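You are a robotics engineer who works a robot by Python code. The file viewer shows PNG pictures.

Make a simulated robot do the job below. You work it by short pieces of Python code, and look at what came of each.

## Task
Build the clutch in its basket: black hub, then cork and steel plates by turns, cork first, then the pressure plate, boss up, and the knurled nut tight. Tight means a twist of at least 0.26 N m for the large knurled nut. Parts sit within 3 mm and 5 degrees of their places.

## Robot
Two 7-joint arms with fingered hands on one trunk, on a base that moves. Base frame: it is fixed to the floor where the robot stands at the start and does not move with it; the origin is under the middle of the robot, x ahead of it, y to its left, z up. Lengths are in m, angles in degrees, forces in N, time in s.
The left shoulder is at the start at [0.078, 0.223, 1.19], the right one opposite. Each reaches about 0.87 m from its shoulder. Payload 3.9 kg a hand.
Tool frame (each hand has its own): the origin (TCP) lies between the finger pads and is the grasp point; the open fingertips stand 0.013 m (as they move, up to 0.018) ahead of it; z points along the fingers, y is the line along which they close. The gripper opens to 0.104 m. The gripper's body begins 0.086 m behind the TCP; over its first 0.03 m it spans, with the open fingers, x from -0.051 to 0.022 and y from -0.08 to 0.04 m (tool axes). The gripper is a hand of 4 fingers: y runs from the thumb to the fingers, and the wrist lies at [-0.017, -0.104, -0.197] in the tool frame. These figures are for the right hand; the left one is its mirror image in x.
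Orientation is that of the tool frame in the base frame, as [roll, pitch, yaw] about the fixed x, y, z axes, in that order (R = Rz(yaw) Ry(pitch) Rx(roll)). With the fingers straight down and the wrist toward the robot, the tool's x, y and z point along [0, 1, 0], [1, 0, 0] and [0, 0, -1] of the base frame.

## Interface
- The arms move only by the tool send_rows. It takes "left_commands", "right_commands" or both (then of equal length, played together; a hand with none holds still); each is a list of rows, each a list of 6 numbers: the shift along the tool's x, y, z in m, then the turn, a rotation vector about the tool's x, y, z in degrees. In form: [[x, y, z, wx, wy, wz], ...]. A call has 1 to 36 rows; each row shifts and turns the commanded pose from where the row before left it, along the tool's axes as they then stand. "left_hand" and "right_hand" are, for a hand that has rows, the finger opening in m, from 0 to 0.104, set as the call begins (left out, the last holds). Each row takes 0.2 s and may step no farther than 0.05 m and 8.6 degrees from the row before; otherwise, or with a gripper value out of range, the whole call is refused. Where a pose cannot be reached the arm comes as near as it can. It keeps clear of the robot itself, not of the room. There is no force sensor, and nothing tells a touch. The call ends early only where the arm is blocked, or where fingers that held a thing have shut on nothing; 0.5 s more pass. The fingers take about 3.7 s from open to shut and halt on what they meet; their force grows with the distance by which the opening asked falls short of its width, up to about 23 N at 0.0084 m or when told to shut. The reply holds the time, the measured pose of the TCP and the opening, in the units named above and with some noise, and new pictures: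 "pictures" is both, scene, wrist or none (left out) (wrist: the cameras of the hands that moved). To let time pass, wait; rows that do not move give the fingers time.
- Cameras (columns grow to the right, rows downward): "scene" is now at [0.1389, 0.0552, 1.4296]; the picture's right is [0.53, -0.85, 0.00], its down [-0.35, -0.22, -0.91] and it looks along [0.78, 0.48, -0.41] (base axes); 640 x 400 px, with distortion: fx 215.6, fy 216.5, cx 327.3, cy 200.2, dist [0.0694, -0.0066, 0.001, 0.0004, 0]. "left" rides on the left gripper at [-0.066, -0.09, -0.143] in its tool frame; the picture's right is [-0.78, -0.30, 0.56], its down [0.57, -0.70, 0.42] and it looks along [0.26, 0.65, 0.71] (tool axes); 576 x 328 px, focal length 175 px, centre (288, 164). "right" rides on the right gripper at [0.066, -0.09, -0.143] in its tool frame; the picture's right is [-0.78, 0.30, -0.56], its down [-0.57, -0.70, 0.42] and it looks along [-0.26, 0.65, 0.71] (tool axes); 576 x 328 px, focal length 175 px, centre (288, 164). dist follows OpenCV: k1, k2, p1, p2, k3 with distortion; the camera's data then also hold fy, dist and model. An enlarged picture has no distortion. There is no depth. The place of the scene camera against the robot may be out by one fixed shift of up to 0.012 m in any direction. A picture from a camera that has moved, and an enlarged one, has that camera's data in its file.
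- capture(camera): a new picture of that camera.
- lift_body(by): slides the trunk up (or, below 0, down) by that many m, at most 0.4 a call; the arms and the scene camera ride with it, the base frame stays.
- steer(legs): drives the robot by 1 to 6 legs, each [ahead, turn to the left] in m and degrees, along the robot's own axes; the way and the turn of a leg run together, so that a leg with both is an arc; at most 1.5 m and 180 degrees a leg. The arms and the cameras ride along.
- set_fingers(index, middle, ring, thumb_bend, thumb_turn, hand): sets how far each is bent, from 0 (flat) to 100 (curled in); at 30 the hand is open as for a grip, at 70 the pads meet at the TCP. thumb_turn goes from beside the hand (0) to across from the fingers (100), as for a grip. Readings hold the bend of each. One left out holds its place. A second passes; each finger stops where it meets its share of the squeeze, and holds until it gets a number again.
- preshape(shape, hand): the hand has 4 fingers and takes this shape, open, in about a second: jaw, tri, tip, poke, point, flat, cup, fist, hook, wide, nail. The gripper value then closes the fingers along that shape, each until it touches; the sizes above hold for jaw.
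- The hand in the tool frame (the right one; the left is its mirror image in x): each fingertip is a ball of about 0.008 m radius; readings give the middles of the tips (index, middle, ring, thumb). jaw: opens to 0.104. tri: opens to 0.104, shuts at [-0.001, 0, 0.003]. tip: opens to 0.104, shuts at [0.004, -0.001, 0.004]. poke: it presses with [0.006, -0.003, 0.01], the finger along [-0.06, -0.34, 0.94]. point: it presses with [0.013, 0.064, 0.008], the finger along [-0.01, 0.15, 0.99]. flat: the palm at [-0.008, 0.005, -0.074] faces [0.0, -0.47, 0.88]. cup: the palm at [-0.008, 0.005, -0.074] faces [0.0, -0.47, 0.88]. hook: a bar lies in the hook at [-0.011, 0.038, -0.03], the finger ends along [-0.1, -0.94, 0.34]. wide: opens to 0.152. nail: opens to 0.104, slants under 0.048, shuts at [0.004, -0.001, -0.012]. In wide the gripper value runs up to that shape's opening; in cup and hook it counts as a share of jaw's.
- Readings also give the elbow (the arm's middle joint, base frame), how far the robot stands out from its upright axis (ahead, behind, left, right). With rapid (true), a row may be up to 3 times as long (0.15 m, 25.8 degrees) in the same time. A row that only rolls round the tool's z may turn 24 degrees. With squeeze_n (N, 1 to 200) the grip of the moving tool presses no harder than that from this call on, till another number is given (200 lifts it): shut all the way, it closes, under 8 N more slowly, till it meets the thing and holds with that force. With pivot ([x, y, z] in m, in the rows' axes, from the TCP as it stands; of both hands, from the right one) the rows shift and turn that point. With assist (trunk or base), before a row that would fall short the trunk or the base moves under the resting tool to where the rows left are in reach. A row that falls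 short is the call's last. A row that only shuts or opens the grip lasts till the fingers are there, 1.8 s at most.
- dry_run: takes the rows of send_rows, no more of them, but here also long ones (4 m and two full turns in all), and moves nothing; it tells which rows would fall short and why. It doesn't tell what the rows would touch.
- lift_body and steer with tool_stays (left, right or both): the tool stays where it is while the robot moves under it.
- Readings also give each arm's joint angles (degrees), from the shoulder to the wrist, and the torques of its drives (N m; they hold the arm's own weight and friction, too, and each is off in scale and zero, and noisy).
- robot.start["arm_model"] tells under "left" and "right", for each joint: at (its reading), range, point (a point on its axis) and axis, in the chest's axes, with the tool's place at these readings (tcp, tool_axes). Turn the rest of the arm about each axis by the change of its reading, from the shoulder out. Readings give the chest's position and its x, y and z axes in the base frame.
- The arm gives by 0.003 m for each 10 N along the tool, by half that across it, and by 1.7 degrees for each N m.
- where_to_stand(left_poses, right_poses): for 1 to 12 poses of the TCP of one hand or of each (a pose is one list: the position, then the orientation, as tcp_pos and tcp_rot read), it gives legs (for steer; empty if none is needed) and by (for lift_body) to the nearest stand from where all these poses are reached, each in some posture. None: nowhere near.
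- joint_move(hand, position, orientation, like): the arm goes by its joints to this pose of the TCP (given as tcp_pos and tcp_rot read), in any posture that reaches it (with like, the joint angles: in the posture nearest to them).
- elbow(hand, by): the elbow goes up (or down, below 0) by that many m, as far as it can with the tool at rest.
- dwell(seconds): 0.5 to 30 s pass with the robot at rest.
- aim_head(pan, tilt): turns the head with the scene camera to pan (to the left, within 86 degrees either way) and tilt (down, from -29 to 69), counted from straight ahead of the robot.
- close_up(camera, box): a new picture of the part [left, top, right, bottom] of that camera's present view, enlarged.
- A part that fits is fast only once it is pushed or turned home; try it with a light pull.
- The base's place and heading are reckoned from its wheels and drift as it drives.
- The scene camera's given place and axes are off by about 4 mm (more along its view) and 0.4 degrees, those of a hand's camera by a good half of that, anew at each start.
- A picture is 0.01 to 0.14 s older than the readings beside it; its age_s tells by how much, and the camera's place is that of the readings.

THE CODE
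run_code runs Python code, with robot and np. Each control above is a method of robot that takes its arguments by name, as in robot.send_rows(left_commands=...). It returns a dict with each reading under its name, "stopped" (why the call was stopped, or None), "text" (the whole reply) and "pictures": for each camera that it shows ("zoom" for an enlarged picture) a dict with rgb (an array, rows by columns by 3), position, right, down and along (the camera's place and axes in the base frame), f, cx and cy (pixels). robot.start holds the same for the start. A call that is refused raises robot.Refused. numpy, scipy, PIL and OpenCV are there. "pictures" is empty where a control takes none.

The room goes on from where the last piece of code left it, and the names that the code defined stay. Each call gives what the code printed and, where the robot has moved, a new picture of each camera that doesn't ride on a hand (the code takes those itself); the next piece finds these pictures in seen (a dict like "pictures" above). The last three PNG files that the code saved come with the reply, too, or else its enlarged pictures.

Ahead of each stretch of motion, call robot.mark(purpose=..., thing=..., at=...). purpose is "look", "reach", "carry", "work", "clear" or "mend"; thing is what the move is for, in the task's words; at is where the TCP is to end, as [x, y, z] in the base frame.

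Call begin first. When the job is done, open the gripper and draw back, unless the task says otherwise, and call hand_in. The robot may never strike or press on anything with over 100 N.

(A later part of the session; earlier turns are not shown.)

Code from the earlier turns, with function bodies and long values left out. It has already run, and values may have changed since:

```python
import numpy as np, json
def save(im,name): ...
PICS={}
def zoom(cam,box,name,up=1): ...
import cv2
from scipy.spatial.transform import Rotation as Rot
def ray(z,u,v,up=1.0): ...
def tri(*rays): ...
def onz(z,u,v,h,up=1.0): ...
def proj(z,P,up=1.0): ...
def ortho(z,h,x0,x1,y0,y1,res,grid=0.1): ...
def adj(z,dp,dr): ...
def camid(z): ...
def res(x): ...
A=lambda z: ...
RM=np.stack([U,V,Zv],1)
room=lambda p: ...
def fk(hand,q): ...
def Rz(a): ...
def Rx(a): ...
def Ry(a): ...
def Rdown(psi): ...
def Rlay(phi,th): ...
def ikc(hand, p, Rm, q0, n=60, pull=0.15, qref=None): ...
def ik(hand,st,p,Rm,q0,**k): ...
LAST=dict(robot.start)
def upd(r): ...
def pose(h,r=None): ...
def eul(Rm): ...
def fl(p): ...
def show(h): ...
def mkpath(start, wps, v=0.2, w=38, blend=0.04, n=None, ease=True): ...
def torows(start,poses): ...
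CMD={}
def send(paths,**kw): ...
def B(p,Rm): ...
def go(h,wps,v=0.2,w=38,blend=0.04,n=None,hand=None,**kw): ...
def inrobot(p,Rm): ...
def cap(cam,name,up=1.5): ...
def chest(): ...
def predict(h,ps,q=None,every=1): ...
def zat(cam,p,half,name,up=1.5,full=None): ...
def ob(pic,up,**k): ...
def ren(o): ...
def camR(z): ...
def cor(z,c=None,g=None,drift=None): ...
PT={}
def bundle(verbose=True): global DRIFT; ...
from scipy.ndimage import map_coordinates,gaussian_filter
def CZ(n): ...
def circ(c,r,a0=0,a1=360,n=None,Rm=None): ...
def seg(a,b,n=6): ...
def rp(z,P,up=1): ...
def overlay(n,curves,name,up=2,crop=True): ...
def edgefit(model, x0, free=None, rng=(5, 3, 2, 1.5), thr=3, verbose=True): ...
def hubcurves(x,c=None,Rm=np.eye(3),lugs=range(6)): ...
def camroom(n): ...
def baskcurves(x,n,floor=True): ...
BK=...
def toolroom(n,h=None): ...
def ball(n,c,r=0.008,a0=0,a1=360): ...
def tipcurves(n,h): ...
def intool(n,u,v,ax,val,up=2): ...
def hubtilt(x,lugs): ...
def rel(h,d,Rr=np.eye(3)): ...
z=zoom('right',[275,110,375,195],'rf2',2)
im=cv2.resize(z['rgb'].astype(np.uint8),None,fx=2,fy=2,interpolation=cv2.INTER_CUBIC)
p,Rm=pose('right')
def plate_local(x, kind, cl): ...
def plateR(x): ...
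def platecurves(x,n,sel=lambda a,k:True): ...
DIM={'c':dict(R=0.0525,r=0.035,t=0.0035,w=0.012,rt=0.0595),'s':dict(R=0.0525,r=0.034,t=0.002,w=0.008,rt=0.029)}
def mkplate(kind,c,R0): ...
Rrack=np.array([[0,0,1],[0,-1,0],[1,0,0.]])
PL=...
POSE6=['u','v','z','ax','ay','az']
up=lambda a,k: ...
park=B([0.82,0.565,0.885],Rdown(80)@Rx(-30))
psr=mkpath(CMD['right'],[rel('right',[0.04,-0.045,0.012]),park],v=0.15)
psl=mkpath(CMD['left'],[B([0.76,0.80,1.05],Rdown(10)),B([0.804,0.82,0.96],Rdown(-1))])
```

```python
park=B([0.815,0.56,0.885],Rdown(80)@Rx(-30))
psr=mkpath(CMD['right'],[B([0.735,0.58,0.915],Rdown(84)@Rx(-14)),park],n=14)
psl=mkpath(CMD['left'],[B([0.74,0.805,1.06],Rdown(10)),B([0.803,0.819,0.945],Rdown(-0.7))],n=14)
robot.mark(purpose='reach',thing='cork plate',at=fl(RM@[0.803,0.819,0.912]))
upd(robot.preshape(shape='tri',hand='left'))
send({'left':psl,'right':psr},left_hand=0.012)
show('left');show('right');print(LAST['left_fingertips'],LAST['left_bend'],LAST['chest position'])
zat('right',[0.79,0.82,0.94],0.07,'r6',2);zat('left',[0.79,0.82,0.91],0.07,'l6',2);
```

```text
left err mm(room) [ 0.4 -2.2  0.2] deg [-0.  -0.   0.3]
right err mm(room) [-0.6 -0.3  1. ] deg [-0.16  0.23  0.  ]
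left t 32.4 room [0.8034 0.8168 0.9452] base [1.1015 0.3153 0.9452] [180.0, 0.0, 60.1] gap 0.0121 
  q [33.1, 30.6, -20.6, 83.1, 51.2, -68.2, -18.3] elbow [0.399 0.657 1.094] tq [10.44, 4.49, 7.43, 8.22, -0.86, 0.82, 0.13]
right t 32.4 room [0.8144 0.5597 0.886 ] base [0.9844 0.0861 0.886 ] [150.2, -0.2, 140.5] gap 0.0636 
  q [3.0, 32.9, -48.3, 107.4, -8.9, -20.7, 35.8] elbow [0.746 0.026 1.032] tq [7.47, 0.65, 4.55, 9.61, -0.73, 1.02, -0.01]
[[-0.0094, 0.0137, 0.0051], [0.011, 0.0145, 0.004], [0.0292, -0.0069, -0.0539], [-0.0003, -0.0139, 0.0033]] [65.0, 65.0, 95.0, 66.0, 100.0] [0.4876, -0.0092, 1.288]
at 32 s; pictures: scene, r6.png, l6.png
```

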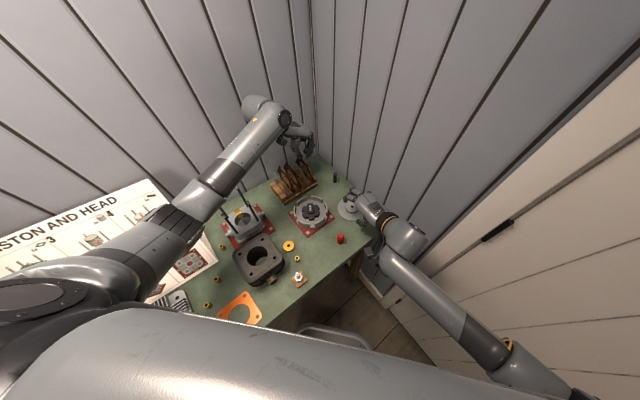

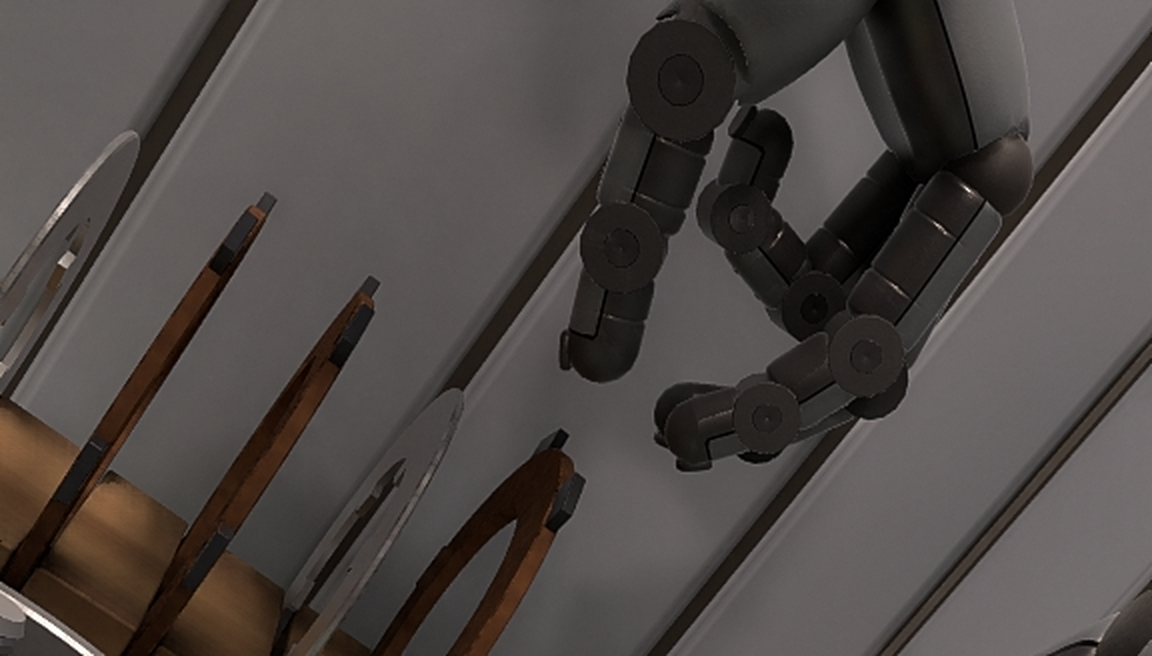

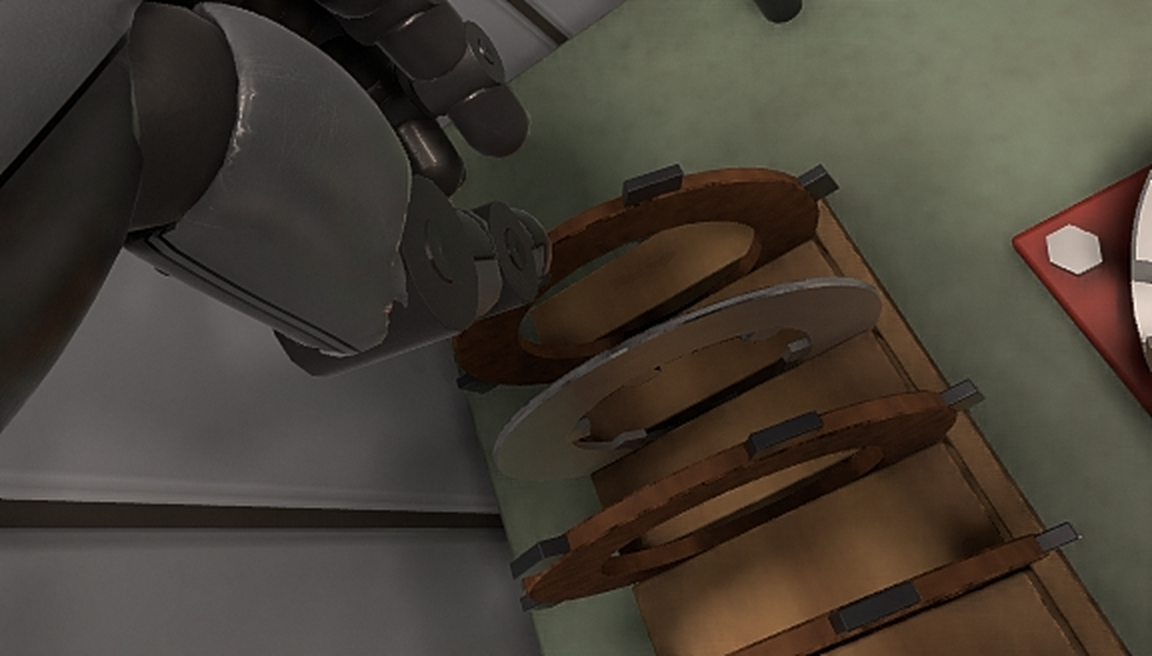

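```python
def rect(n,o,ex,ey,xr,yr,res=0.00015,grid=0.01,gam=0.7):
    # picture n laid on the plane through o (room axes); ex to the right, ey up
    xs=np.arange(xr[0],xr[1],res);ys=np.arange(yr[1],yr[0],-res);Y,X=np.meshgrid(ys,xs,indexing='ij')
    P=np.array(o)+X.reshape(-1,1)*np.array(ex)+Y.reshape(-1,1)*np.array(ey);z=CZ(n);uv=rp(z,P).astype(np.float32)
    im=cv2.remap(z['rgb'].astype(np.uint8),uv[:,0].reshape(X.shape),uv[:,1].reshape(X.shape),cv2.INTER_CUBIC);im=(255*(im/255.)**gam).astype(np.uint8)
    if grid:
        ov=im.copy()
        for x in np.arange(np.ceil(xr[0]/grid)*grid,xr[1],grid):
            c=int(round((x-xr[0])/res));cv2.line(ov,(c,0),(c,im.shape[0]),(0,255,255),1)
            for I in(im,ov): cv2.putText(I,'%d'%round(x*1000),(c+2,12),0,0.42,(255,255,0),1)
        for y in np.arange(np.ceil(yr[0]/grid)*grid,yr[1],grid):
            r=int(round((yr[1]-y)/res));cv2.line(ov,(0,r),(im.shape[1],r),(0,255,255),1)
            for I in(im,ov): cv2.putText(I,'%d'%round(y*1000),(0,r-2),0,0.42,(255,255,0),1)
        im=cv2.addWeighted(im,0.75,ov,0.25,0)
    return im
p,Rm=toolroom(None,'left')
save(rect('r6',p+Rm@[-0.010,0,0],Rm[:,1],-Rm[:,2],(-0.07,0.07),(-0.05,0.075)),'a.png')
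for n in('C3','S2'):
    x=edgefit(lambda x:[('l6',c) for c in platecurves(x,'l6',up)],PL[n],free=['u','v'],thr=2)
    x=edgefit(lambda x:[('r6',c) for c in platecurves(x,'r6',up)],PL[n],free=['u','z'],thr=2)
```

```text
{'u': 0.8026, 'v': 0.8177} n 132 med 0.37
{'u': 0.8031, 'z': 0.8642} n 122 med 0.44
{'u': 0.7744, 'v': 0.8183} n 147 med 0.35
{'u': 0.775, 'z': 0.8596} n 134 med 0.37
at 32 s; pictures: a.png
```

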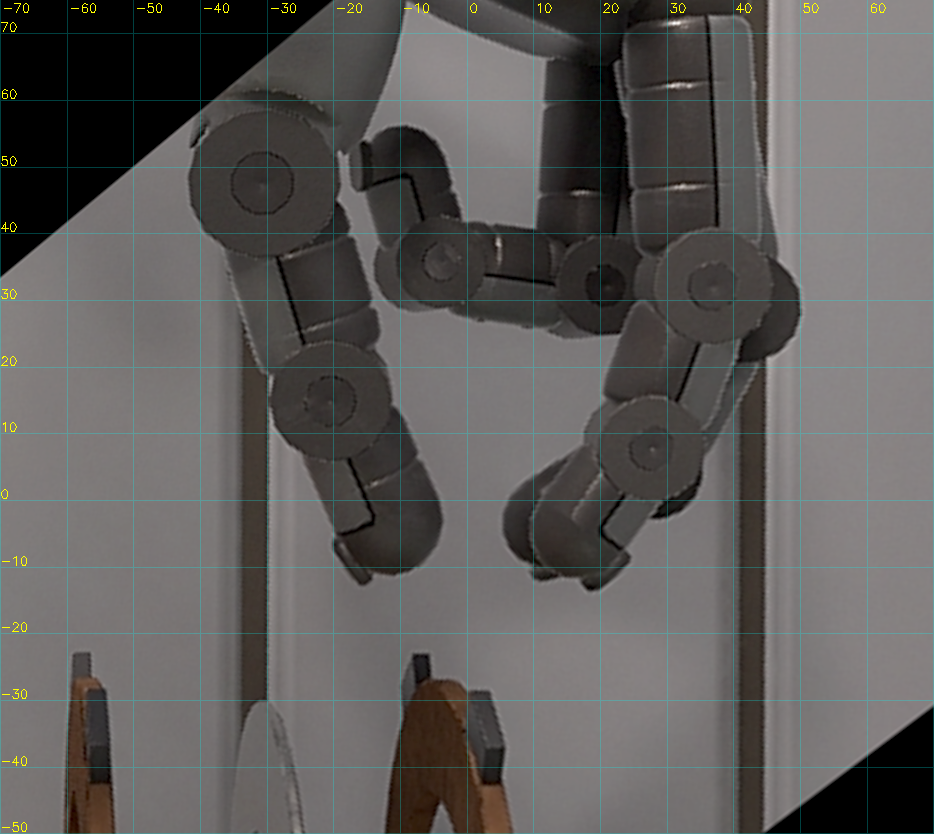

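```python
z=zat('left',[0.803,0.817,0.942],0.03,'l7',2);z=zat('right',[0.803,0.817,0.942],0.035,'r7',2)
for n in('l7','r7'):
    im=overlay(n,tipcurves(n,'left'),n);save(255*(im/255.)**0.7,n+'.png')
```

```text
at 32 s; pictures: l7.png, r7.png
```

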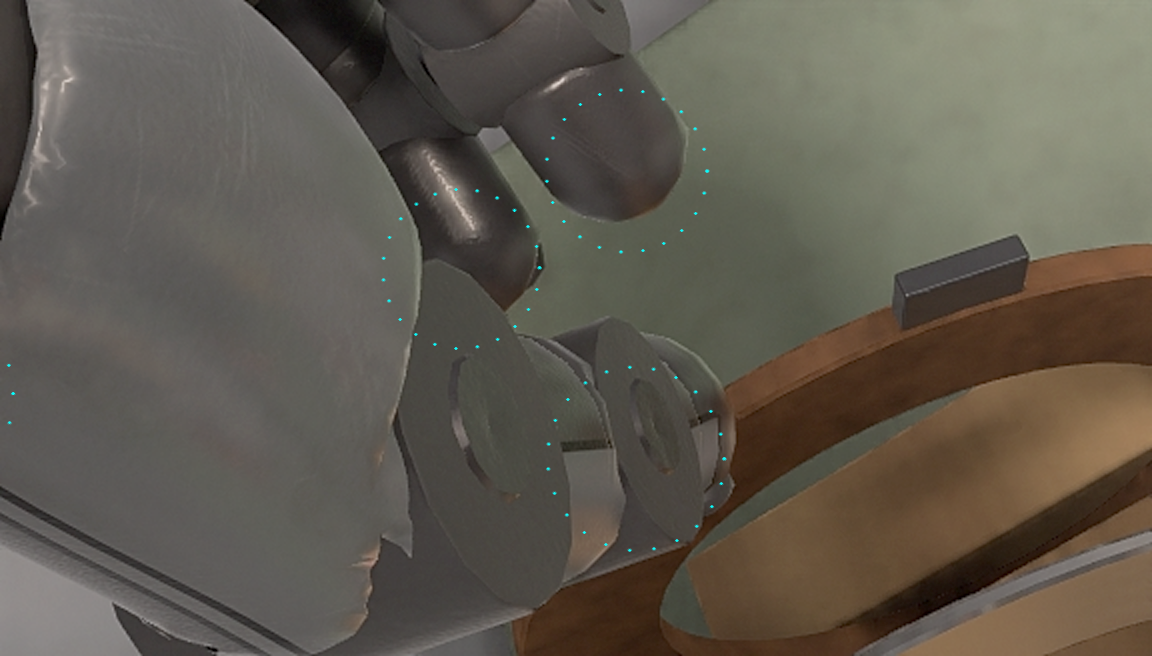

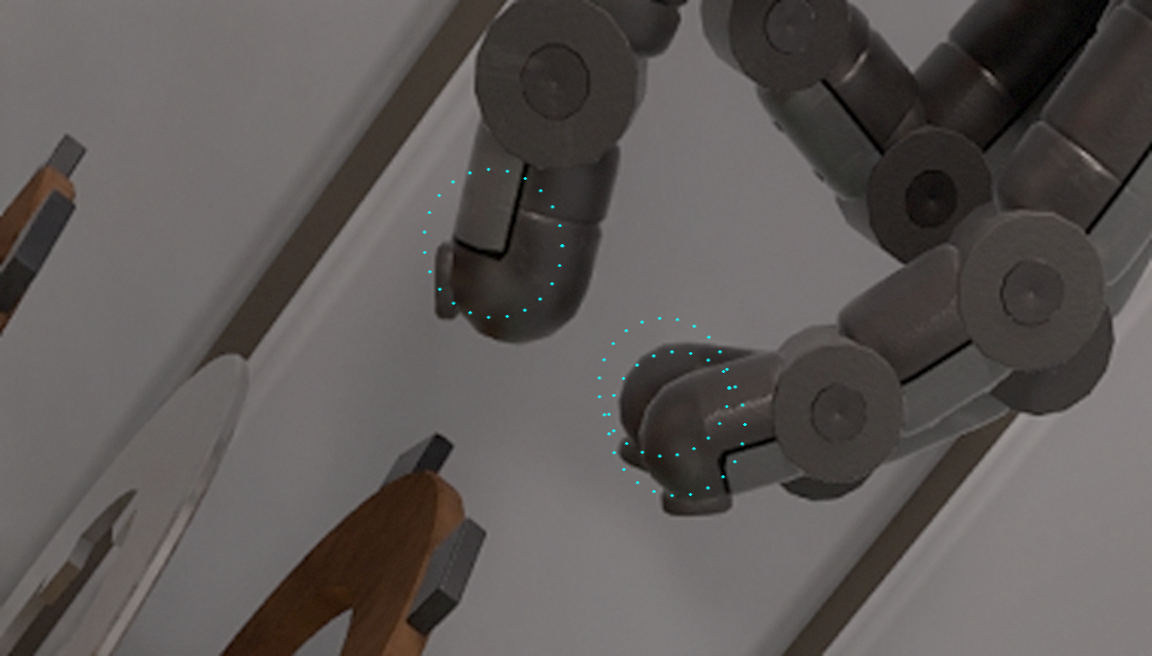

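```python
def spheres(h,q):
    o,Rc=chest();t,Rt,P,Ax=fk(h,q);w0=P[4]-Ax[4]*0.2317*(1 if h=='left' else -1);S=[]
    for a,b,r in((P[1],P[3],0.06),(P[3],P[3],0.075),(P[3],P[4],0.055),(P[4],w0,0.042),(w0,P[5],0.045),(P[5],P[5]+(P[5]-w0)*0.25,0.045),(P[5],P[6],0.048)): S+=[(p,r) for p in np.linspace(a,b,6)]
    m=np.array([1,1,1]) if h=='right' else np.array([-1,1,1])
    S+=[(t+Rt@(m*np.array(p)),r) for p,r in(([0.066,-0.09,-0.15],0.022),([-0.013,-0.03,-0.115],0.04),([-0.013,0.005,-0.085],0.038))]
    return np.array([room(Rc@p+o) for p,r in S]),np.array([r for p,r in S])
STUDS=np.array([[0.555,0.734],[0.485,0.735],[0.486,0.805],[0.556,0.804]])
def clear(h,q):
    C,r=spheres(h,q);d={}
    d['side']=(0.925-C[:,0]-r).min();d['back']=(0.92-C[:,1]-r).min()
    d['stud']=min((np.sqrt(((C[:,:2]-s)**2).sum(1)+np.maximum(C[:,2]-0.977,0)**2)-r-0.004).min() for s in STUDS)
    d['cyl']=(np.linalg.norm(np.maximum(np.abs(C-[0.499,0.619,0.84])-[0.055,0.055,0.045],0),axis=1)-r).min()
    d['poster']=(np.linalg.norm(np.maximum(np.abs(C-[0.18,0.85,0.94])-[0.22,0.07,0.14],0),axis=1)-r).min()
    o='right' if h=='left' else 'left';C2,r2=spheres(o,LAST[o+'_joint angles'])
    d['arm']=(np.linalg.norm(C[:,None]-C2[None],axis=2)-r[:,None]-r2[None]).min()
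    return {k:round(float(v),3) for k,v in d.items()}
def predict(h,ps,q=None,every=1):
    o,Rc=chest();q=np.array(LAST[h+'_joint angles'] if q is None else q,float)
    for i,(p,Rm) in enumerate(ps):
        q,e,P=ikc(h,Rc.T@(p-o),Rc.T@Rm,q,n=8,pull=0);P=P@Rc.T+o
        if i%every==0 or i==len(ps)-1: print(i,q.round(0),round(e,4),'elbow',room(P[3]).round(2),clear(h,q))
    return q
PIN=np.array([0.0003,0.0037,0.0035])
def pickpose(x,ang,rad,back=0,tilt=0):
    c=np.array([x['u'],x['v'],x['z']]);Rp=plateR(x);d=Rp@[np.cos(np.radians(ang)),np.sin(np.radians(ang)),0]
    y=Rp[:,2];z=-d;Rm=np.stack([np.cross(y,z),y,z],1)@Rx(tilt)
    return c+(rad+back)*d-Rm@PIN,Rm
PL['C3'].update(v=0.818,ax=1.0)
pk=pickpose(PL['C3'],30,0.045);pre=pickpose(PL['C3'],30,0.045,0.025);print(pk)
print(clear('left',LAST['left_joint angles']))
ps=mkpath(CMD['left'],[B(*pre),B(*pk)],v=0.08);q=predict('left',ps,every=3)
lay=(np.array([0.70,0.637,0.93]),Rlay(59.2,33))
mid=(np.array([0.76,0.73,1.0]),Rlay(120,70))
ps2=mkpath(B(*pk),[B(pk[0]+[0,0,0.05],pk[1]),B(pk[0]+[-0.01,-0.05,0.09],pk[1]),B(*lay),B(lay[0]-[0,0,0.05],lay[1])]);q=predict('left',ps2,q,every=2)
```

```text
(array([0.7982, 0.7928, 0.9055]), array([[ 0.0022,  0.9999,  0.014 ],
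       [ 0.8572, -0.0091,  0.515 ],
       [ 0.5151,  0.0109, -0.8571]]))
{'side': 0.078, 'back': 0.025, 'stud': 0.066, 'cyl': 0.14, 'poster': 0.046, 'arm': 0.228}
0 [ 32.  31. -21.  85.  49. -67. -18.] 0.0 elbow [0.39 0.66 1.09] {'side': 0.079, 'back': 0.034, 'stud': 0.063, 'cyl': 0.138, 'poster': 0.048, 'arm': 0.22}
3 [ 24.  31. -30.  97.  23. -61.  -9.] 0.0 elbow [0.36 0.63 1.07] {'side': 0.083, 'back': 0.109, 'stud': 0.054, 'cyl': 0.123, 'poster': 0.07, 'arm': 0.15}
6 [ 20.  29. -35.  96.   8. -55.  -5.] 0.0 elbow [0.35 0.62 1.05] {'side': 0.085, 'back': 0.124, 'stud': 0.055, 'cyl': 0.098, 'poster': 0.085, 'arm': 0.12}
7 [ 20.  29. -35.  95.   8. -54.  -5.] 0.0 elbow [0.36 0.62 1.05] {'side': 0.085, 'back': 0.122, 'stud': 0.054, 'cyl': 0.097, 'poster': 0.086, 'arm': 0.12}
0 [ 21.  30. -34.  96.   9. -56.  -6.] 0.0 elbow [0.36 0.62 1.06] {'side': 0.085, 'back': 0.122, 'stud': 0.055, 'cyl': 0.103, 'poster': 0.082, 'arm': 0.126}
2 [ 22.  31. -33. 106.  10. -66.  -5.] 0.0 elbow [0.35 0.63 1.06] {'side': 0.089, 'back': 0.143, 'stud': 0.07, 'cyl': 0.122, 'poster': 0.076, 'arm': 0.137}
4 [ 21.  33. -36. 113.  12. -72.  -9.] 0.0 elbow [0.35 0.63 1.06] {'side': 0.099, 'back': 0.183, 'stud': 0.083, 'cyl': 0.129, 'poster': 0.071, 'arm': 0.134}
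6 [ 23.  37. -39. 116.  17. -73. -19.] 0.0 elbow [0.34 0.65 1.08] {'side': 0.109, 'back': 0.196, 'stud': 0.086, 'cyl': 0.142, 'poster': 0.056, 'arm': 0.112}
8 [ 24.  41. -43. 119.  22. -75. -29.] 0.0 elbow [0.33 0.66 1.09] {'side': 0.12, 'back': 0.183, 'stud': 0.091, 'cyl': 0.152, 'poster': 0.044, 'arm': 0.091}
10 [ 27.  44. -48. 121.  25. -77. -39.] 0.0 elbow [0.33 0.67 1.1 ] {'side': 0.134, 'back': 0.172, 'stud': 0.096, 'cyl': 0.16, 'poster': 0.034, 'arm': 0.073}
12 [ 29.  46. -53. 123.  28. -80. -49.] 0.0 elbow [0.33 0.68 1.11] {'side': 0.15, 'back': 0.163, 'stud': 0.1, 'cyl': 0.167, 'poster': 0.028, 'arm': 0.062}
14 [ 32.  48. -58. 124.  30. -83. -58.] 0.0 elbow [0.34 0.69 1.12] {'side': 0.168, 'back': 0.155, 'stud': 0.104, 'cyl': 0.164, 'poster': 0.025, 'arm': 0.058}
16 [ 34.  49. -64. 126.  30. -86. -67.] 0.0 elbow [0.34 0.7  1.13] {'side': 0.187, 'back': 0.149, 'stud': 0.107, 'cyl': 0.141, 'poster': 0.024, 'arm': 0.063}
18 [ 37.  49. -69. 127.  30. -90. -76.] 0.0 elbow [0.35 0.7  1.14] {'side': 0.205, 'back': 0.145, 'stud': 0.109, 'cyl': 0.118, 'poster': 0.024, 'arm': 0.074}
20 [ 36.  48. -75. 123.  26. -87. -79.] 0.0 elbow [0.35 0.69 1.13] {'side': 0.208, 'back': 0.151, 'stud': 0.097, 'cyl': 0.091, 'poster': 0.024, 'arm': 0.079}
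21 [ 36.  47. -76. 121.  25. -85. -79.] 0.0 elbow [0.35 0.69 1.13] {'side': 0.208, 'back': 0.154, 'stud': 0.093, 'cyl': 0.087, 'poster': 0.025, 'arm': 0.078}
at 32 s; pictures: none, as the robot has not moved
```

```python
robot.mark(purpose='reach',thing='cork plate',at=fl(RM@pk[0]))
send({'left':ps});show('left')
zat('right',[0.80,0.80,0.905],0.05,'r8',2);zat('left',[0.80,0.805,0.89],0.065,'l8',2)
x=edgefit(lambda x:[(p,c) for p in('l8','r8') for c in platecurves(x,p,up)],PL['C3'],free=POSE6,thr=2)
overlay('l8',platecurves(x,'l8'),'l8');
```

```text
left err mm(room) [ 1.  -1.8  0.1] deg [-0.3   0.03  0.26]
left t 34.6 room [0.7992 0.791  0.9056] base [1.0851 0.2949 0.9056] [179.3, -30.7, 60.6] gap 0.0121 
  q [20.6, 28.7, -34.7, 94.4, 7.7, -54.6, -5.3] elbow [0.354 0.616 1.055] tq [9.05, 2.66, 6.98, 8.35, -1.57, 0.71, 0.16]
{'u': 0.8029, 'v': 0.8185, 'z': 0.864, 'ax': 2.1246, 'ay': 0.0326, 'az': -0.4532} n 205 med 0.44
at 35 s; pictures: scene, r8.png, l8.png
```

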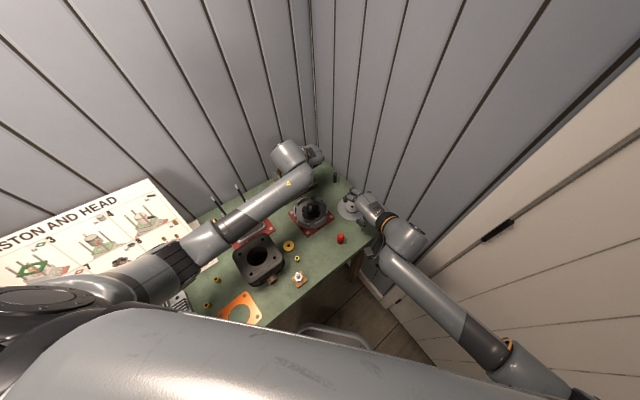

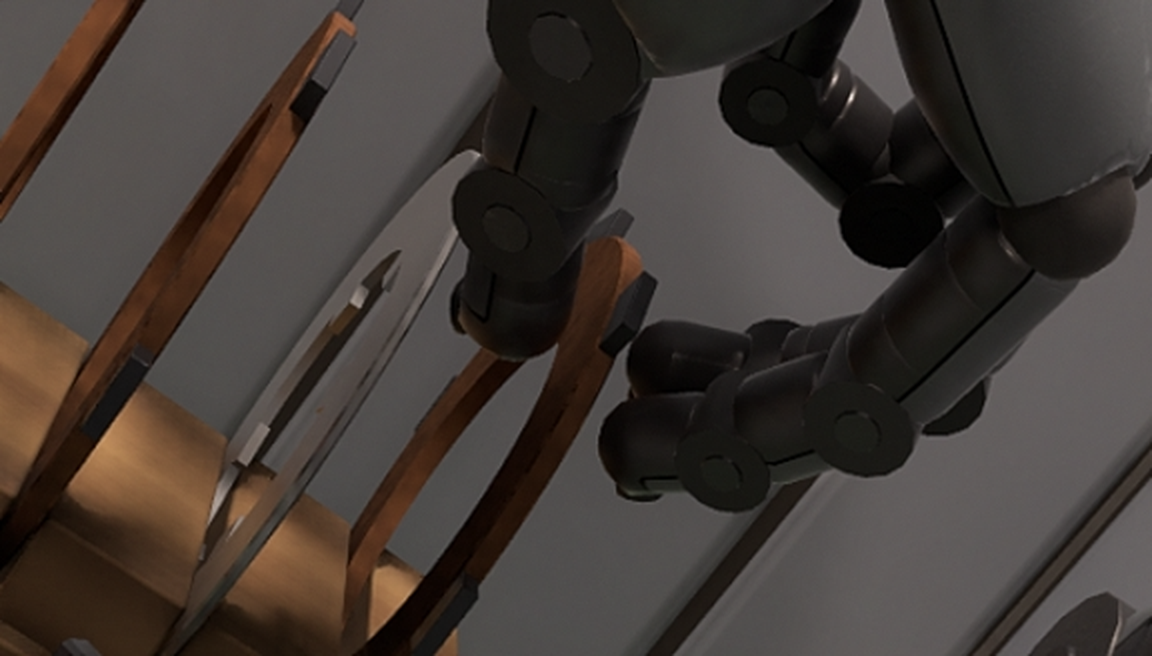

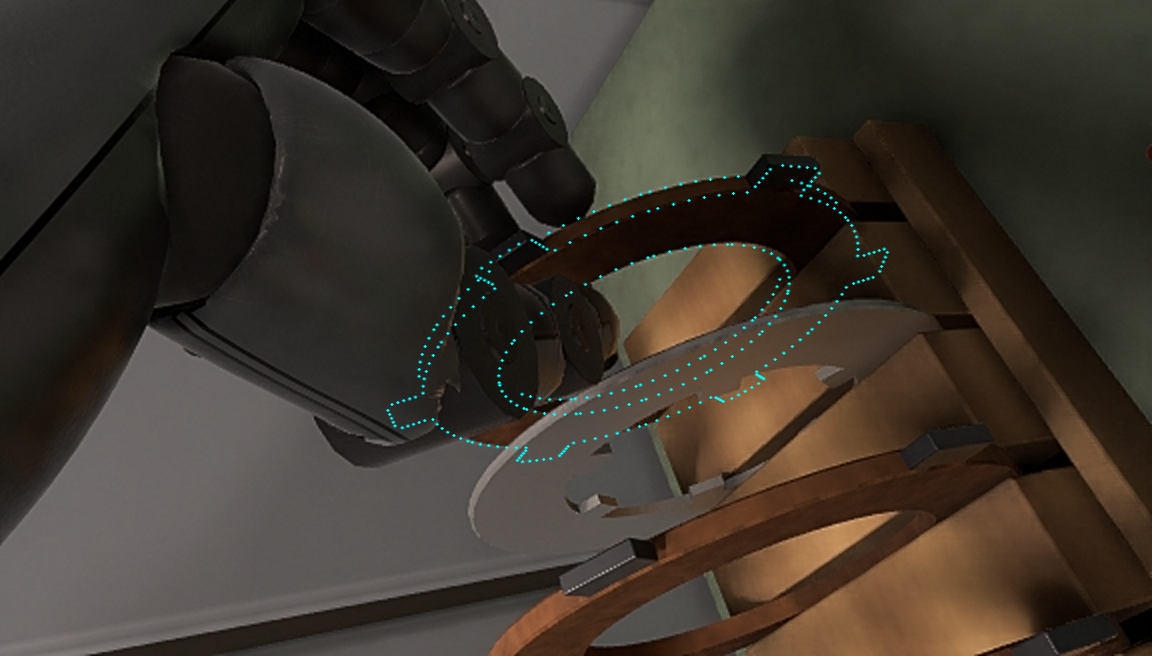

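```python
go('left',[rel('left',[0,0.002,-0.0003])],n=4,hand=0.0,squeeze_n=10)
show('left');print(LAST['left_fingertips'],LAST['left_bend'])
zat('right',[0.80,0.80,0.895],0.055,'r8',2);zat('left',[0.80,0.805,0.89],0.065,'l8',2)
x=edgefit(lambda x:[(p,c) for p in('l8','r8') for c in platecurves(x,p,up)],x,free=POSE6,thr=2)
overlay('l8',platecurves(x,'l8'),'l8');
```

```text
left err mm(room) [ 1.8 -1.8  0.5] deg [-0.2  -0.06  0.31]
left t 36.6 room [0.8    0.793  0.9057] base [1.0868 0.2962 0.9057] [179.2, -30.8, 60.7] gap 0.0006 
  q [20.7, 28.8, -34.7, 94.2, 7.9, -54.4, -5.5] elbow [0.355 0.617 1.053] tq [8.11, 3.47, 6.99, 7.97, -1.4, 0.58, 0.11]
[[-0.0074, 0.0075, 0.0039], [0.011, 0.0064, 0.0037], [0.0298, -0.0064, -0.0631], [-0.0004, -0.0078, 0.0028]] [70.0, 70.0, 100.0, 70.0, 100.0]
{'u': 0.8023, 'v': 0.8181, 'z': 0.8652, 'ax': 1.6379, 'ay': -0.6948, 'az': 0.1675} n 167 med 0.41
at 37 s; pictures: scene, r8.png, l8.png
```

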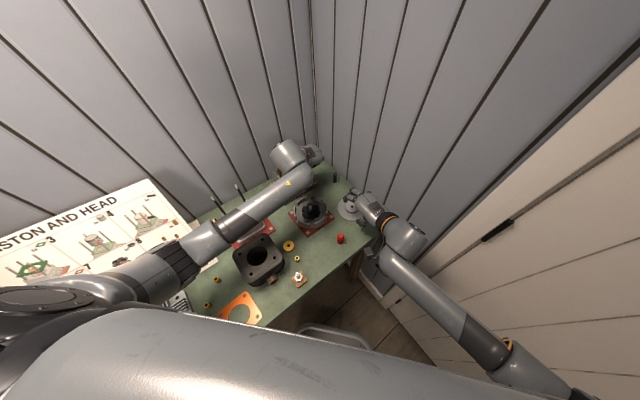

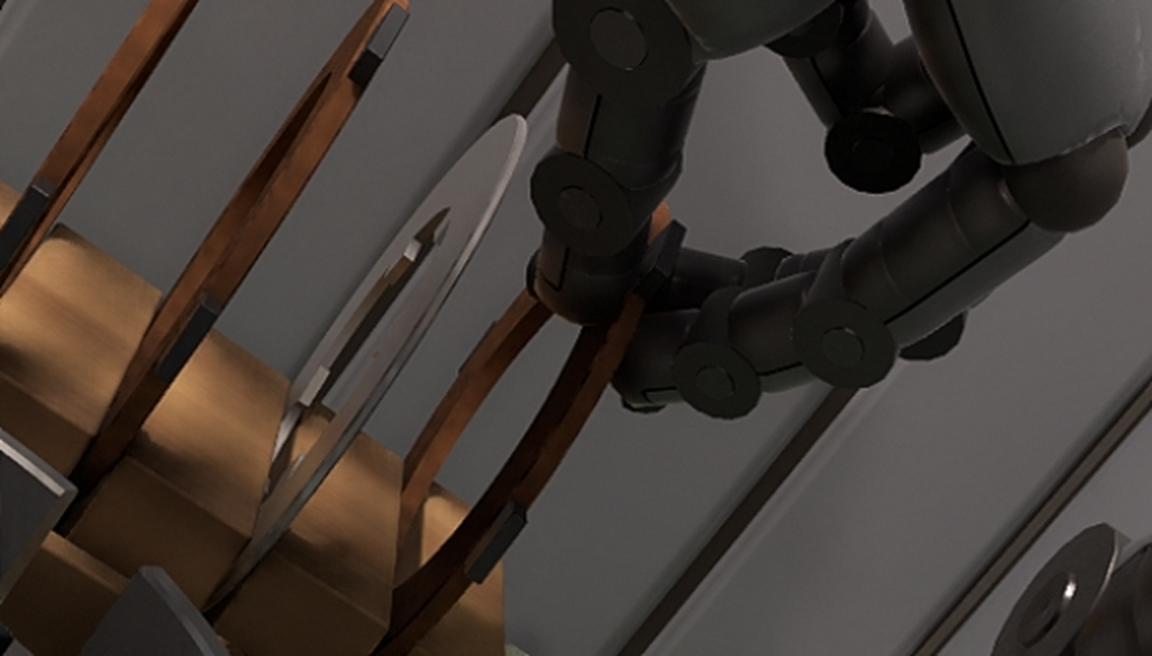

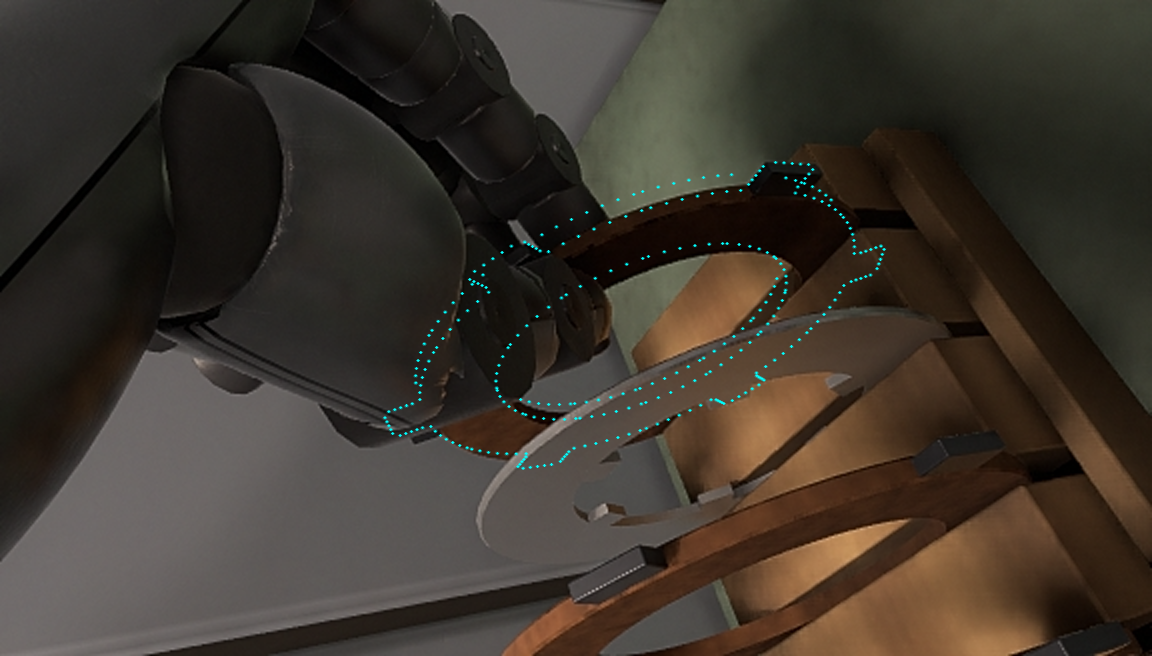

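```python
INRACK=['S1','C1','C2','S2']
def sweep(ps,ct=np.array([0,0.001,0.0485]),R=0.06):
    ring=circ(ct,R,0,360,36,np.array([[1,0,0],[0,0,1],[0,1,0.]]))
    ob_=np.concatenate([circ([PL[n]['u'],PL[n]['v'],PL[n]['z']],0.06 if n[0]=='C' else 0.054,0,360,60,Rrack) for n in INRACK]+[seg([0.885,0.737,0.8],[0.885,0.737,0.855]),seg([0.72,0.67,0.84],[0.72,0.67,0.867])])
    out=[]
    for p,Rm in ps:
        Q=room(ring@Rm.T+p);out.append((int(1000*np.linalg.norm(Q[:,None]-ob_[None],axis=2).min()),int(1000*Q[:,2].min())))
    print(out)
p,Rm=room(CMD['left'][0]),RM.T@CMD['left'][1]
lay=(np.array([0.6985,0.636,0.915]),Rlay(59.2,33))
ps2=mkpath(CMD['left'],[B(p+[0.001,0,0.065],Rm),B(p+[0,-0.085,0.075],Rm@Rot.from_rotvec(0.15*Rot.from_matrix(Rm.T@lay[1]).as_rotvec()).as_matrix()),B(*lay)],v=0.1,blend=0.03)
sweep(ps2);predict('left',ps2,every=4);print(len(ps2),robot.dry_run(left_commands=torows(CMD['left'],ps2))['text'])
```

```text
[(25, 810), (25, 823), (25, 842), (25, 858), (23, 868), (21, 873), (20, 876), (19, 878), (19, 879), (15, 878), (10, 876), (8, 874), (7, 872), (10, 871), (12, 869), (12, 868), (14, 867), (18, 866), (23, 864), (27, 862), (31, 859), (34, 856), (36, 855)]
0 [ 21.  29. -34.  95.   8. -55.  -6.] 0.0 elbow [0.36 0.62 1.06] {'side': 0.085, 'back': 0.12, 'stud': 0.054, 'cyl': 0.1, 'poster': 0.084, 'arm': 0.124}
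4 [ 23.  32. -34. 104.  13. -65.  -8.] 0.0 elbow [0.36 0.64 1.07] {'side': 0.083, 'back': 0.137, 'stud': 0.066, 'cyl': 0.126, 'poster': 0.069, 'arm': 0.141}
8 [ 25.  33. -41. 112.  14. -73. -16.] 0.0 elbow [0.36 0.64 1.07] {'side': 0.086, 'back': 0.202, 'stud': 0.083, 'cyl': 0.13, 'poster': 0.062, 'arm': 0.097}
12 [ 28.  41. -49. 118.  23. -77. -36.] 0.0 elbow [0.35 0.67 1.1 ] {'side': 0.116, 'back': 0.178, 'stud': 0.09, 'cyl': 0.152, 'poster': 0.039, 'arm': 0.057}
16 [ 32.  46. -59. 122.  28. -81. -56.] 0.0 elbow [0.34 0.69 1.12] {'side': 0.157, 'back': 0.16, 'stud': 0.098, 'cyl': 0.164, 'poster': 0.027, 'arm': 0.046}
20 [ 37.  49. -70. 125.  29. -87. -74.] 0.0 elbow [0.35 0.7  1.13] {'side': 0.203, 'back': 0.148, 'stud': 0.105, 'cyl': 0.114, 'poster': 0.024, 'arm': 0.07}
22 [ 38.  49. -74. 126.  29. -89. -78.] 0.0 elbow [0.35 0.7  1.14] {'side': 0.21, 'back': 0.146, 'stud': 0.106, 'cyl': 0.1, 'poster': 0.024, 'arm': 0.08}
23 every row is in reach
left fingertips at the last pose, as now bent (base frame): [[0.917, 0.213, 0.906], [0.927, 0.198, 0.907], [0.894, 0.157, 0.955], [0.928, 0.211, 0.92]]
at 37 s; pictures: scene
```

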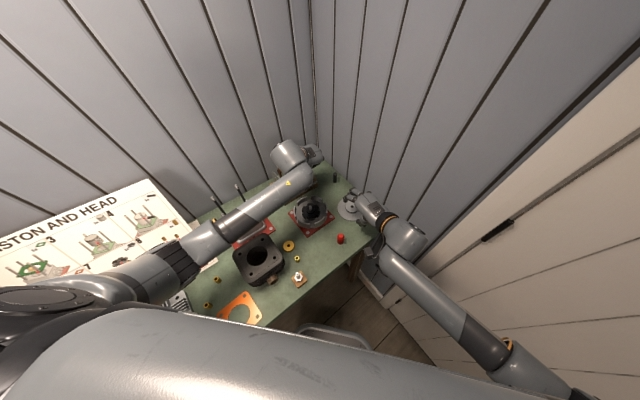

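```python
ps2=mkpath(CMD['left'],[B(p+[0.001,0,0.075],Rm),B(p+[0,-0.09,0.10],Rm@Rot.from_rotvec(0.15*Rot.from_matrix(Rm.T@lay[1]).as_rotvec()).as_matrix()),B(*lay)],v=0.1,blend=0.03)
sweep(ps2)
robot.mark(purpose='carry',thing='cork plate',at=fl(RM@[0.6985,0.636,0.884]))
send({'left':ps2});show('left');print(LAST['left_fingertips']);show('right')
zat('right',[0.715,0.66,0.865],0.08,'r9',2);zat('left',[0.72,0.67,0.86],0.08,'l9',2)
def heldplate(kind,ct,ang):
    p,Rm=toolroom(None,'left');R0=np.stack([-Rm[:,2],np.cross(Rm[:,1],-Rm[:,2]),Rm[:,1]],1)@Rz(-ang)
    return mkplate(kind,p+Rm@np.array(ct),R0)
DIM={'c':dict(R=0.0522,r=0.035,t=0.004,w=0.013,rt=0.0597),'s':dict(R=0.0533,r=0.0334,t=0.002,w=0.0085,rt=0.028)}
X=heldplate('c',[0,0.001,0.0485],30)
overlay('l9',platecurves(X,'l9'),'l9');overlay('r9',platecurves(X,'r9'),'r9');
```

```text
[(25, 810), (25, 823), (25, 842), (25, 860), (25, 875), (23, 884), (21, 890), (22, 896), (26, 901), (28, 902), (26, 900), (22, 896), (20, 892), (18, 889), (18, 885), (17, 882), (16, 879), (17, 876), (20, 873), (24, 870), (28, 865), (31, 861), (34, 857), (36, 855)]
left err mm(room) [ 2.2 -1.6  1.5] deg [-0.05 -0.09  0.3 ]
left t 41.9 room [0.7007 0.6344 0.9165] base [0.9223 0.2071 0.9165] [-123.0, -0.1, -60.0] gap 0.0006 
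  q [37.9, 48.6, -73.4, 125.7, 28.9, -89.3, -78.1] elbow [0.352 0.696 1.136] tq [7.22, 2.72, 8.69, 5.51, -1.74, 0.02, 0.04]
[[-0.0074, 0.0075, 0.0039], [0.0112, 0.0069, 0.0024], [0.0303, -0.0042, -0.0643], [-0.0004, -0.0078, 0.0028]]
right t 41.9 room [0.8144 0.5598 0.886 ] base [0.9845 0.0862 0.886 ] [150.2, -0.1, 140.5] gap 0.0636 
  q [3.0, 32.9, -48.3, 107.4, -8.9, -20.8, 35.8] elbow [0.746 0.026 1.032] tq [7.96, 1.4, 4.48, 9.43, -0.68, 1.15, 0.01]
at 42 s; pictures: scene, l9.png, r9.png
```

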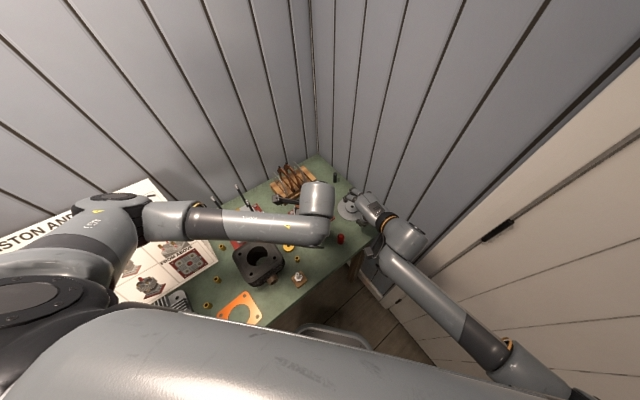

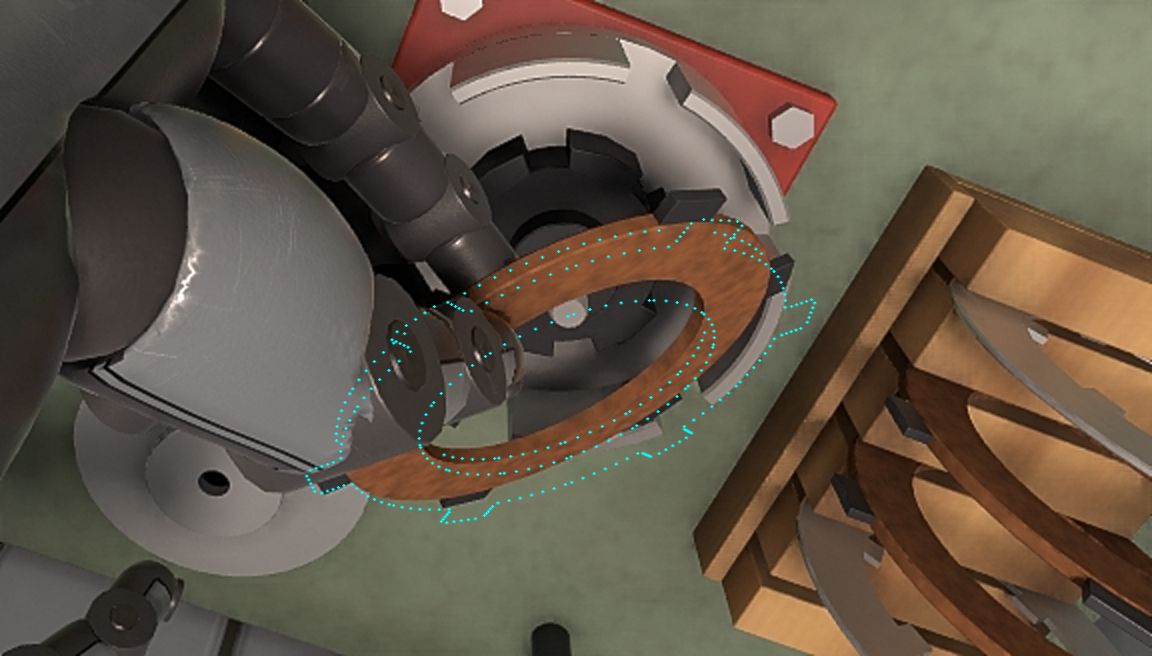

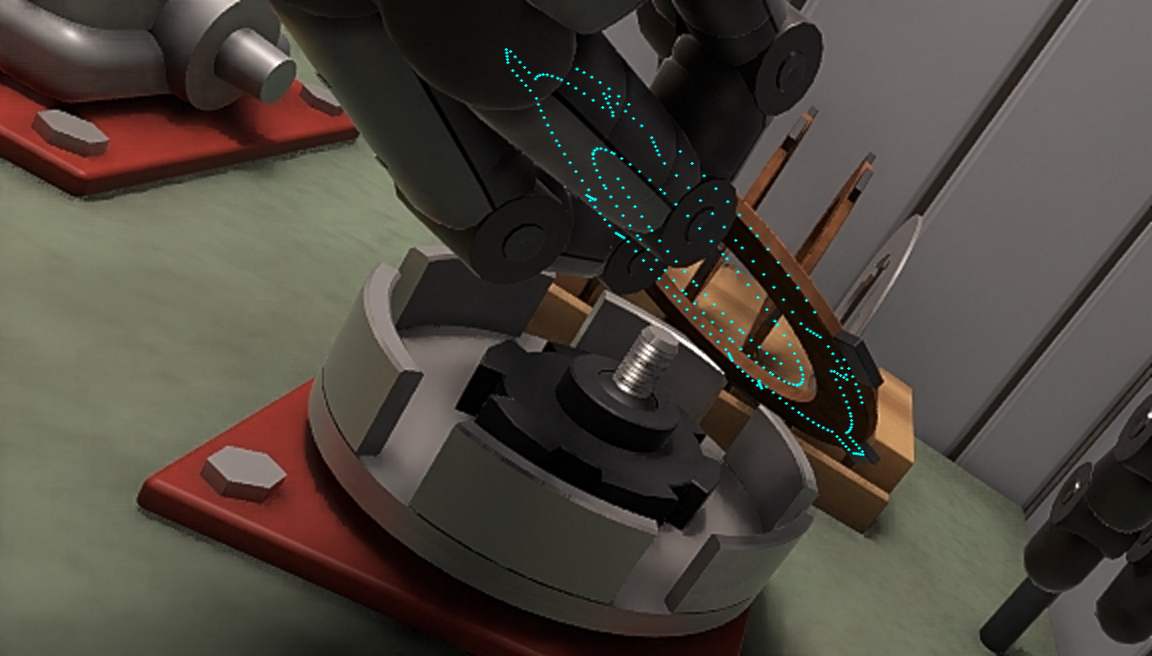

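```python
from scipy.optimize import differential_evolution
def coarse(X,pics,sels,dp=0.003,da=9,seed=0):
    p,Rm=toolroom(None,'left');piv=p+Rm@[0,0.001,0.003];c=np.array([X['u'],X['v'],X['z']]);R1=plateR(X);D=[]
    for n,sel in zip(pics,sels):
        z=CZ(n);I=np.sqrt(z['rgb'].astype(float)*255)
        gx=np.stack([gaussian_filter(I[...,k],1.3,order=(0,1)) for k in range(3)],-1);gy=np.stack([gaussian_filter(I[...,k],1.3,order=(1,0)) for k in range(3)],-1)
        cs=platecurves(X,n,sel);P=np.concatenate(cs);T=np.concatenate([np.gradient(q,axis=0) for q in cs]);D.append((z,gx,gy,P,T*0.2))
    def f(v):
        Q=Rot.from_rotvec(v[3:],degrees=True).as_matrix();s=0
        for z,gx,gy,P,T in D:
            a=rp(z,(P-piv)@Q.T+piv+v[:3]);t=rp(z,(P+T-piv)@Q.T+piv+v[:3])-a;t/=np.linalg.norm(t,axis=1)[:,None]+1e-9
            i=np.clip(np.round(a[:,1]).astype(int),0,gx.shape[0]-1);j=np.clip(np.round(a[:,0]).astype(int),0,gx.shape[1]-1)
            gn=np.linalg.norm(-gx[i,j]*t[:,1:]+gy[i,j]*t[:,:1],axis=1);gt=np.linalg.norm(gx[i,j]*t[:,:1]+gy[i,j]*t[:,1:],axis=1)
            s+=np.tanh(np.maximum(gn-2*gt,0)/12).sum()
        return -s
    r=differential_evolution(f,[(-dp,dp)]*3+[(-da,da)]*3,seed=seed,maxiter=120,popsize=15,tol=1e-3,polish=False)
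    Q=Rot.from_rotvec(r.x[3:],degrees=True).as_matrix();print('coarse',r.x.round(4),round(r.fun,1))
    Y=dict(X);cc=Q@(c-piv)+piv+r.x[:3];Y.update(u=cc[0],v=cc[1],z=cc[2],c0=cc,R0=Q@R1,ax=0,ay=0,az=0);return Y
def rela(a,ang): return (a-ang+180)%360-180
for a in(30,90,150,210,270,330): print(a,(X['R0']@Rz(a)@[0.056,0,0]).round(3))
ANG=30
selL=lambda a,k:not(-25<rela(a,ANG)<60) if SG>0 else not(-60<rela(a,ANG)<25)
SG=np.sign((X['R0']@Rz(ANG+90)@[1,0,0])[0]);print(SG)
selR=lambda a,k:75<SG*rela(a,ANG) or SG*rela(a,ANG)<-140
X=coarse(X,['l9','r9'],[selL,selR])
X=edgefit(lambda x:[('l9',c) for c in platecurves(x,'l9',selL)]+[('r9',c) for c in platecurves(x,'r9',selR)],X,free=POSE6,rng=(3,2,1.5),thr=2)
XL=edgefit(lambda x:[('l9',c) for c in platecurves(x,'l9',selL)],X,free=POSE6,rng=(2,1.5),thr=2)
for n in('l9','r9'):
    b=edgefit(lambda x:[(n,c) for c in baskcurves(x,n)],BK,free=['u','v','a'])
    overlay(n,platecurves(X,n)+baskcurves(b,n),n)
```

```text
30 [-0.024 -0.04   0.03 ]
90 [-0.054  0.004  0.015]
150 [-0.03   0.045 -0.015]
210 [ 0.024  0.04  -0.03 ]
270 [ 0.054 -0.004 -0.015]
330 [ 0.03  -0.045  0.015]
-1.0
coarse [-0.0007 -0.0008  0.0005 -4.4874  0.4957  2.7449] -163.7
{'u': 0.7186, 'v': 0.6665, 'z': 0.8875, 'ax': 0.5945, 'ay': 0.2089, 'az': 0.2295} n 262 med 0.49
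{'u': 0.7185, 'v': 0.6665, 'z': 0.8876, 'ax': 0.4748, 'ay': 0.12, 'az': 0.2294} n 208 med 0.46
{'u': 0.7203, 'v': 0.6701, 'a': -0.7621} n 116 med 0.78
{'u': 0.7202, 'v': 0.6744, 'a': -0.7951} n 207 med 0.51
at 42 s; pictures: l9.png, r9.png
```

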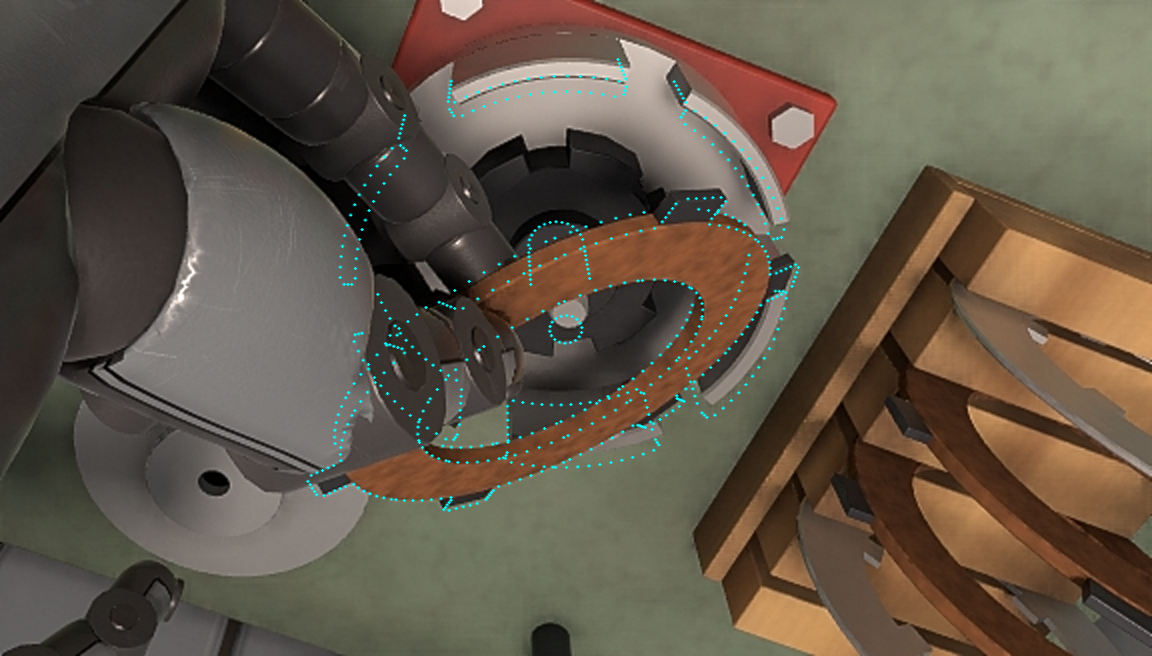

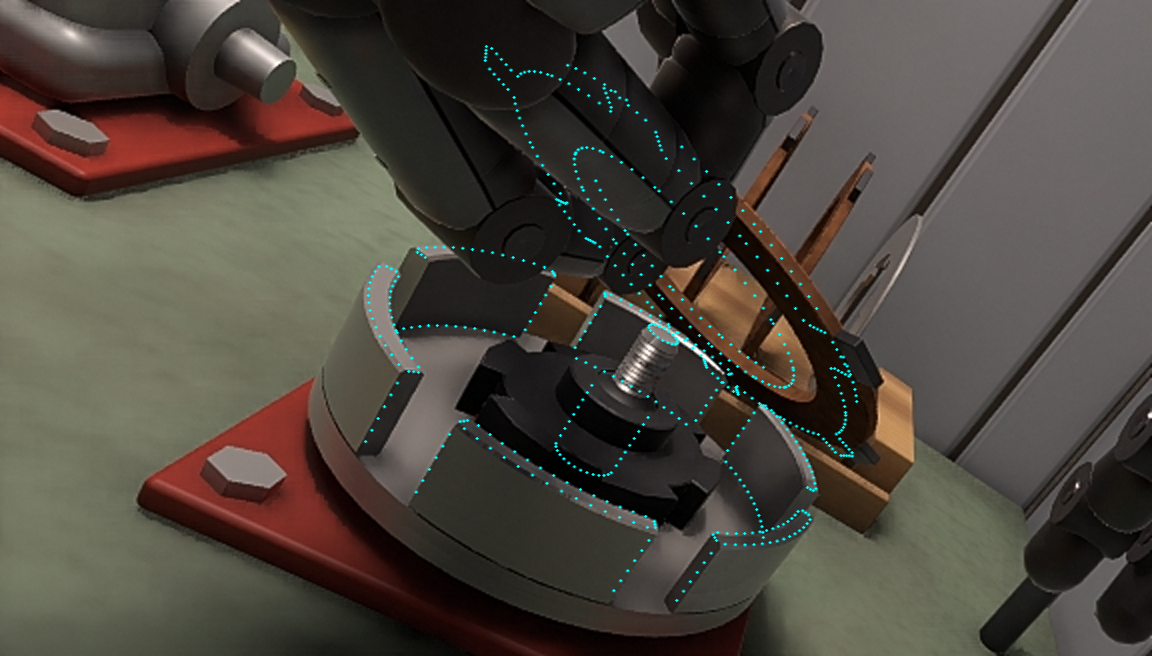

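```python
PICS['l9']['grp']='L9';PICS['r9']['grp']='R9'
for n in('r6','r7','r8'): PICS[n]['grp']='R9'
zat('left',[0.72,0.66,0.83],0.135,'l10',2)['grp']='L9'
zat('right',[0.66,0.66,0.85],0.15,'r10',2)['grp']='R9'
for n in('l10','r10'):
    im=overlay(n,[room(np.array([PT[k] for k in PT if k[0]!='h']))],n)
```

```text
at 42 s; pictures: l10.png, r10.png
```

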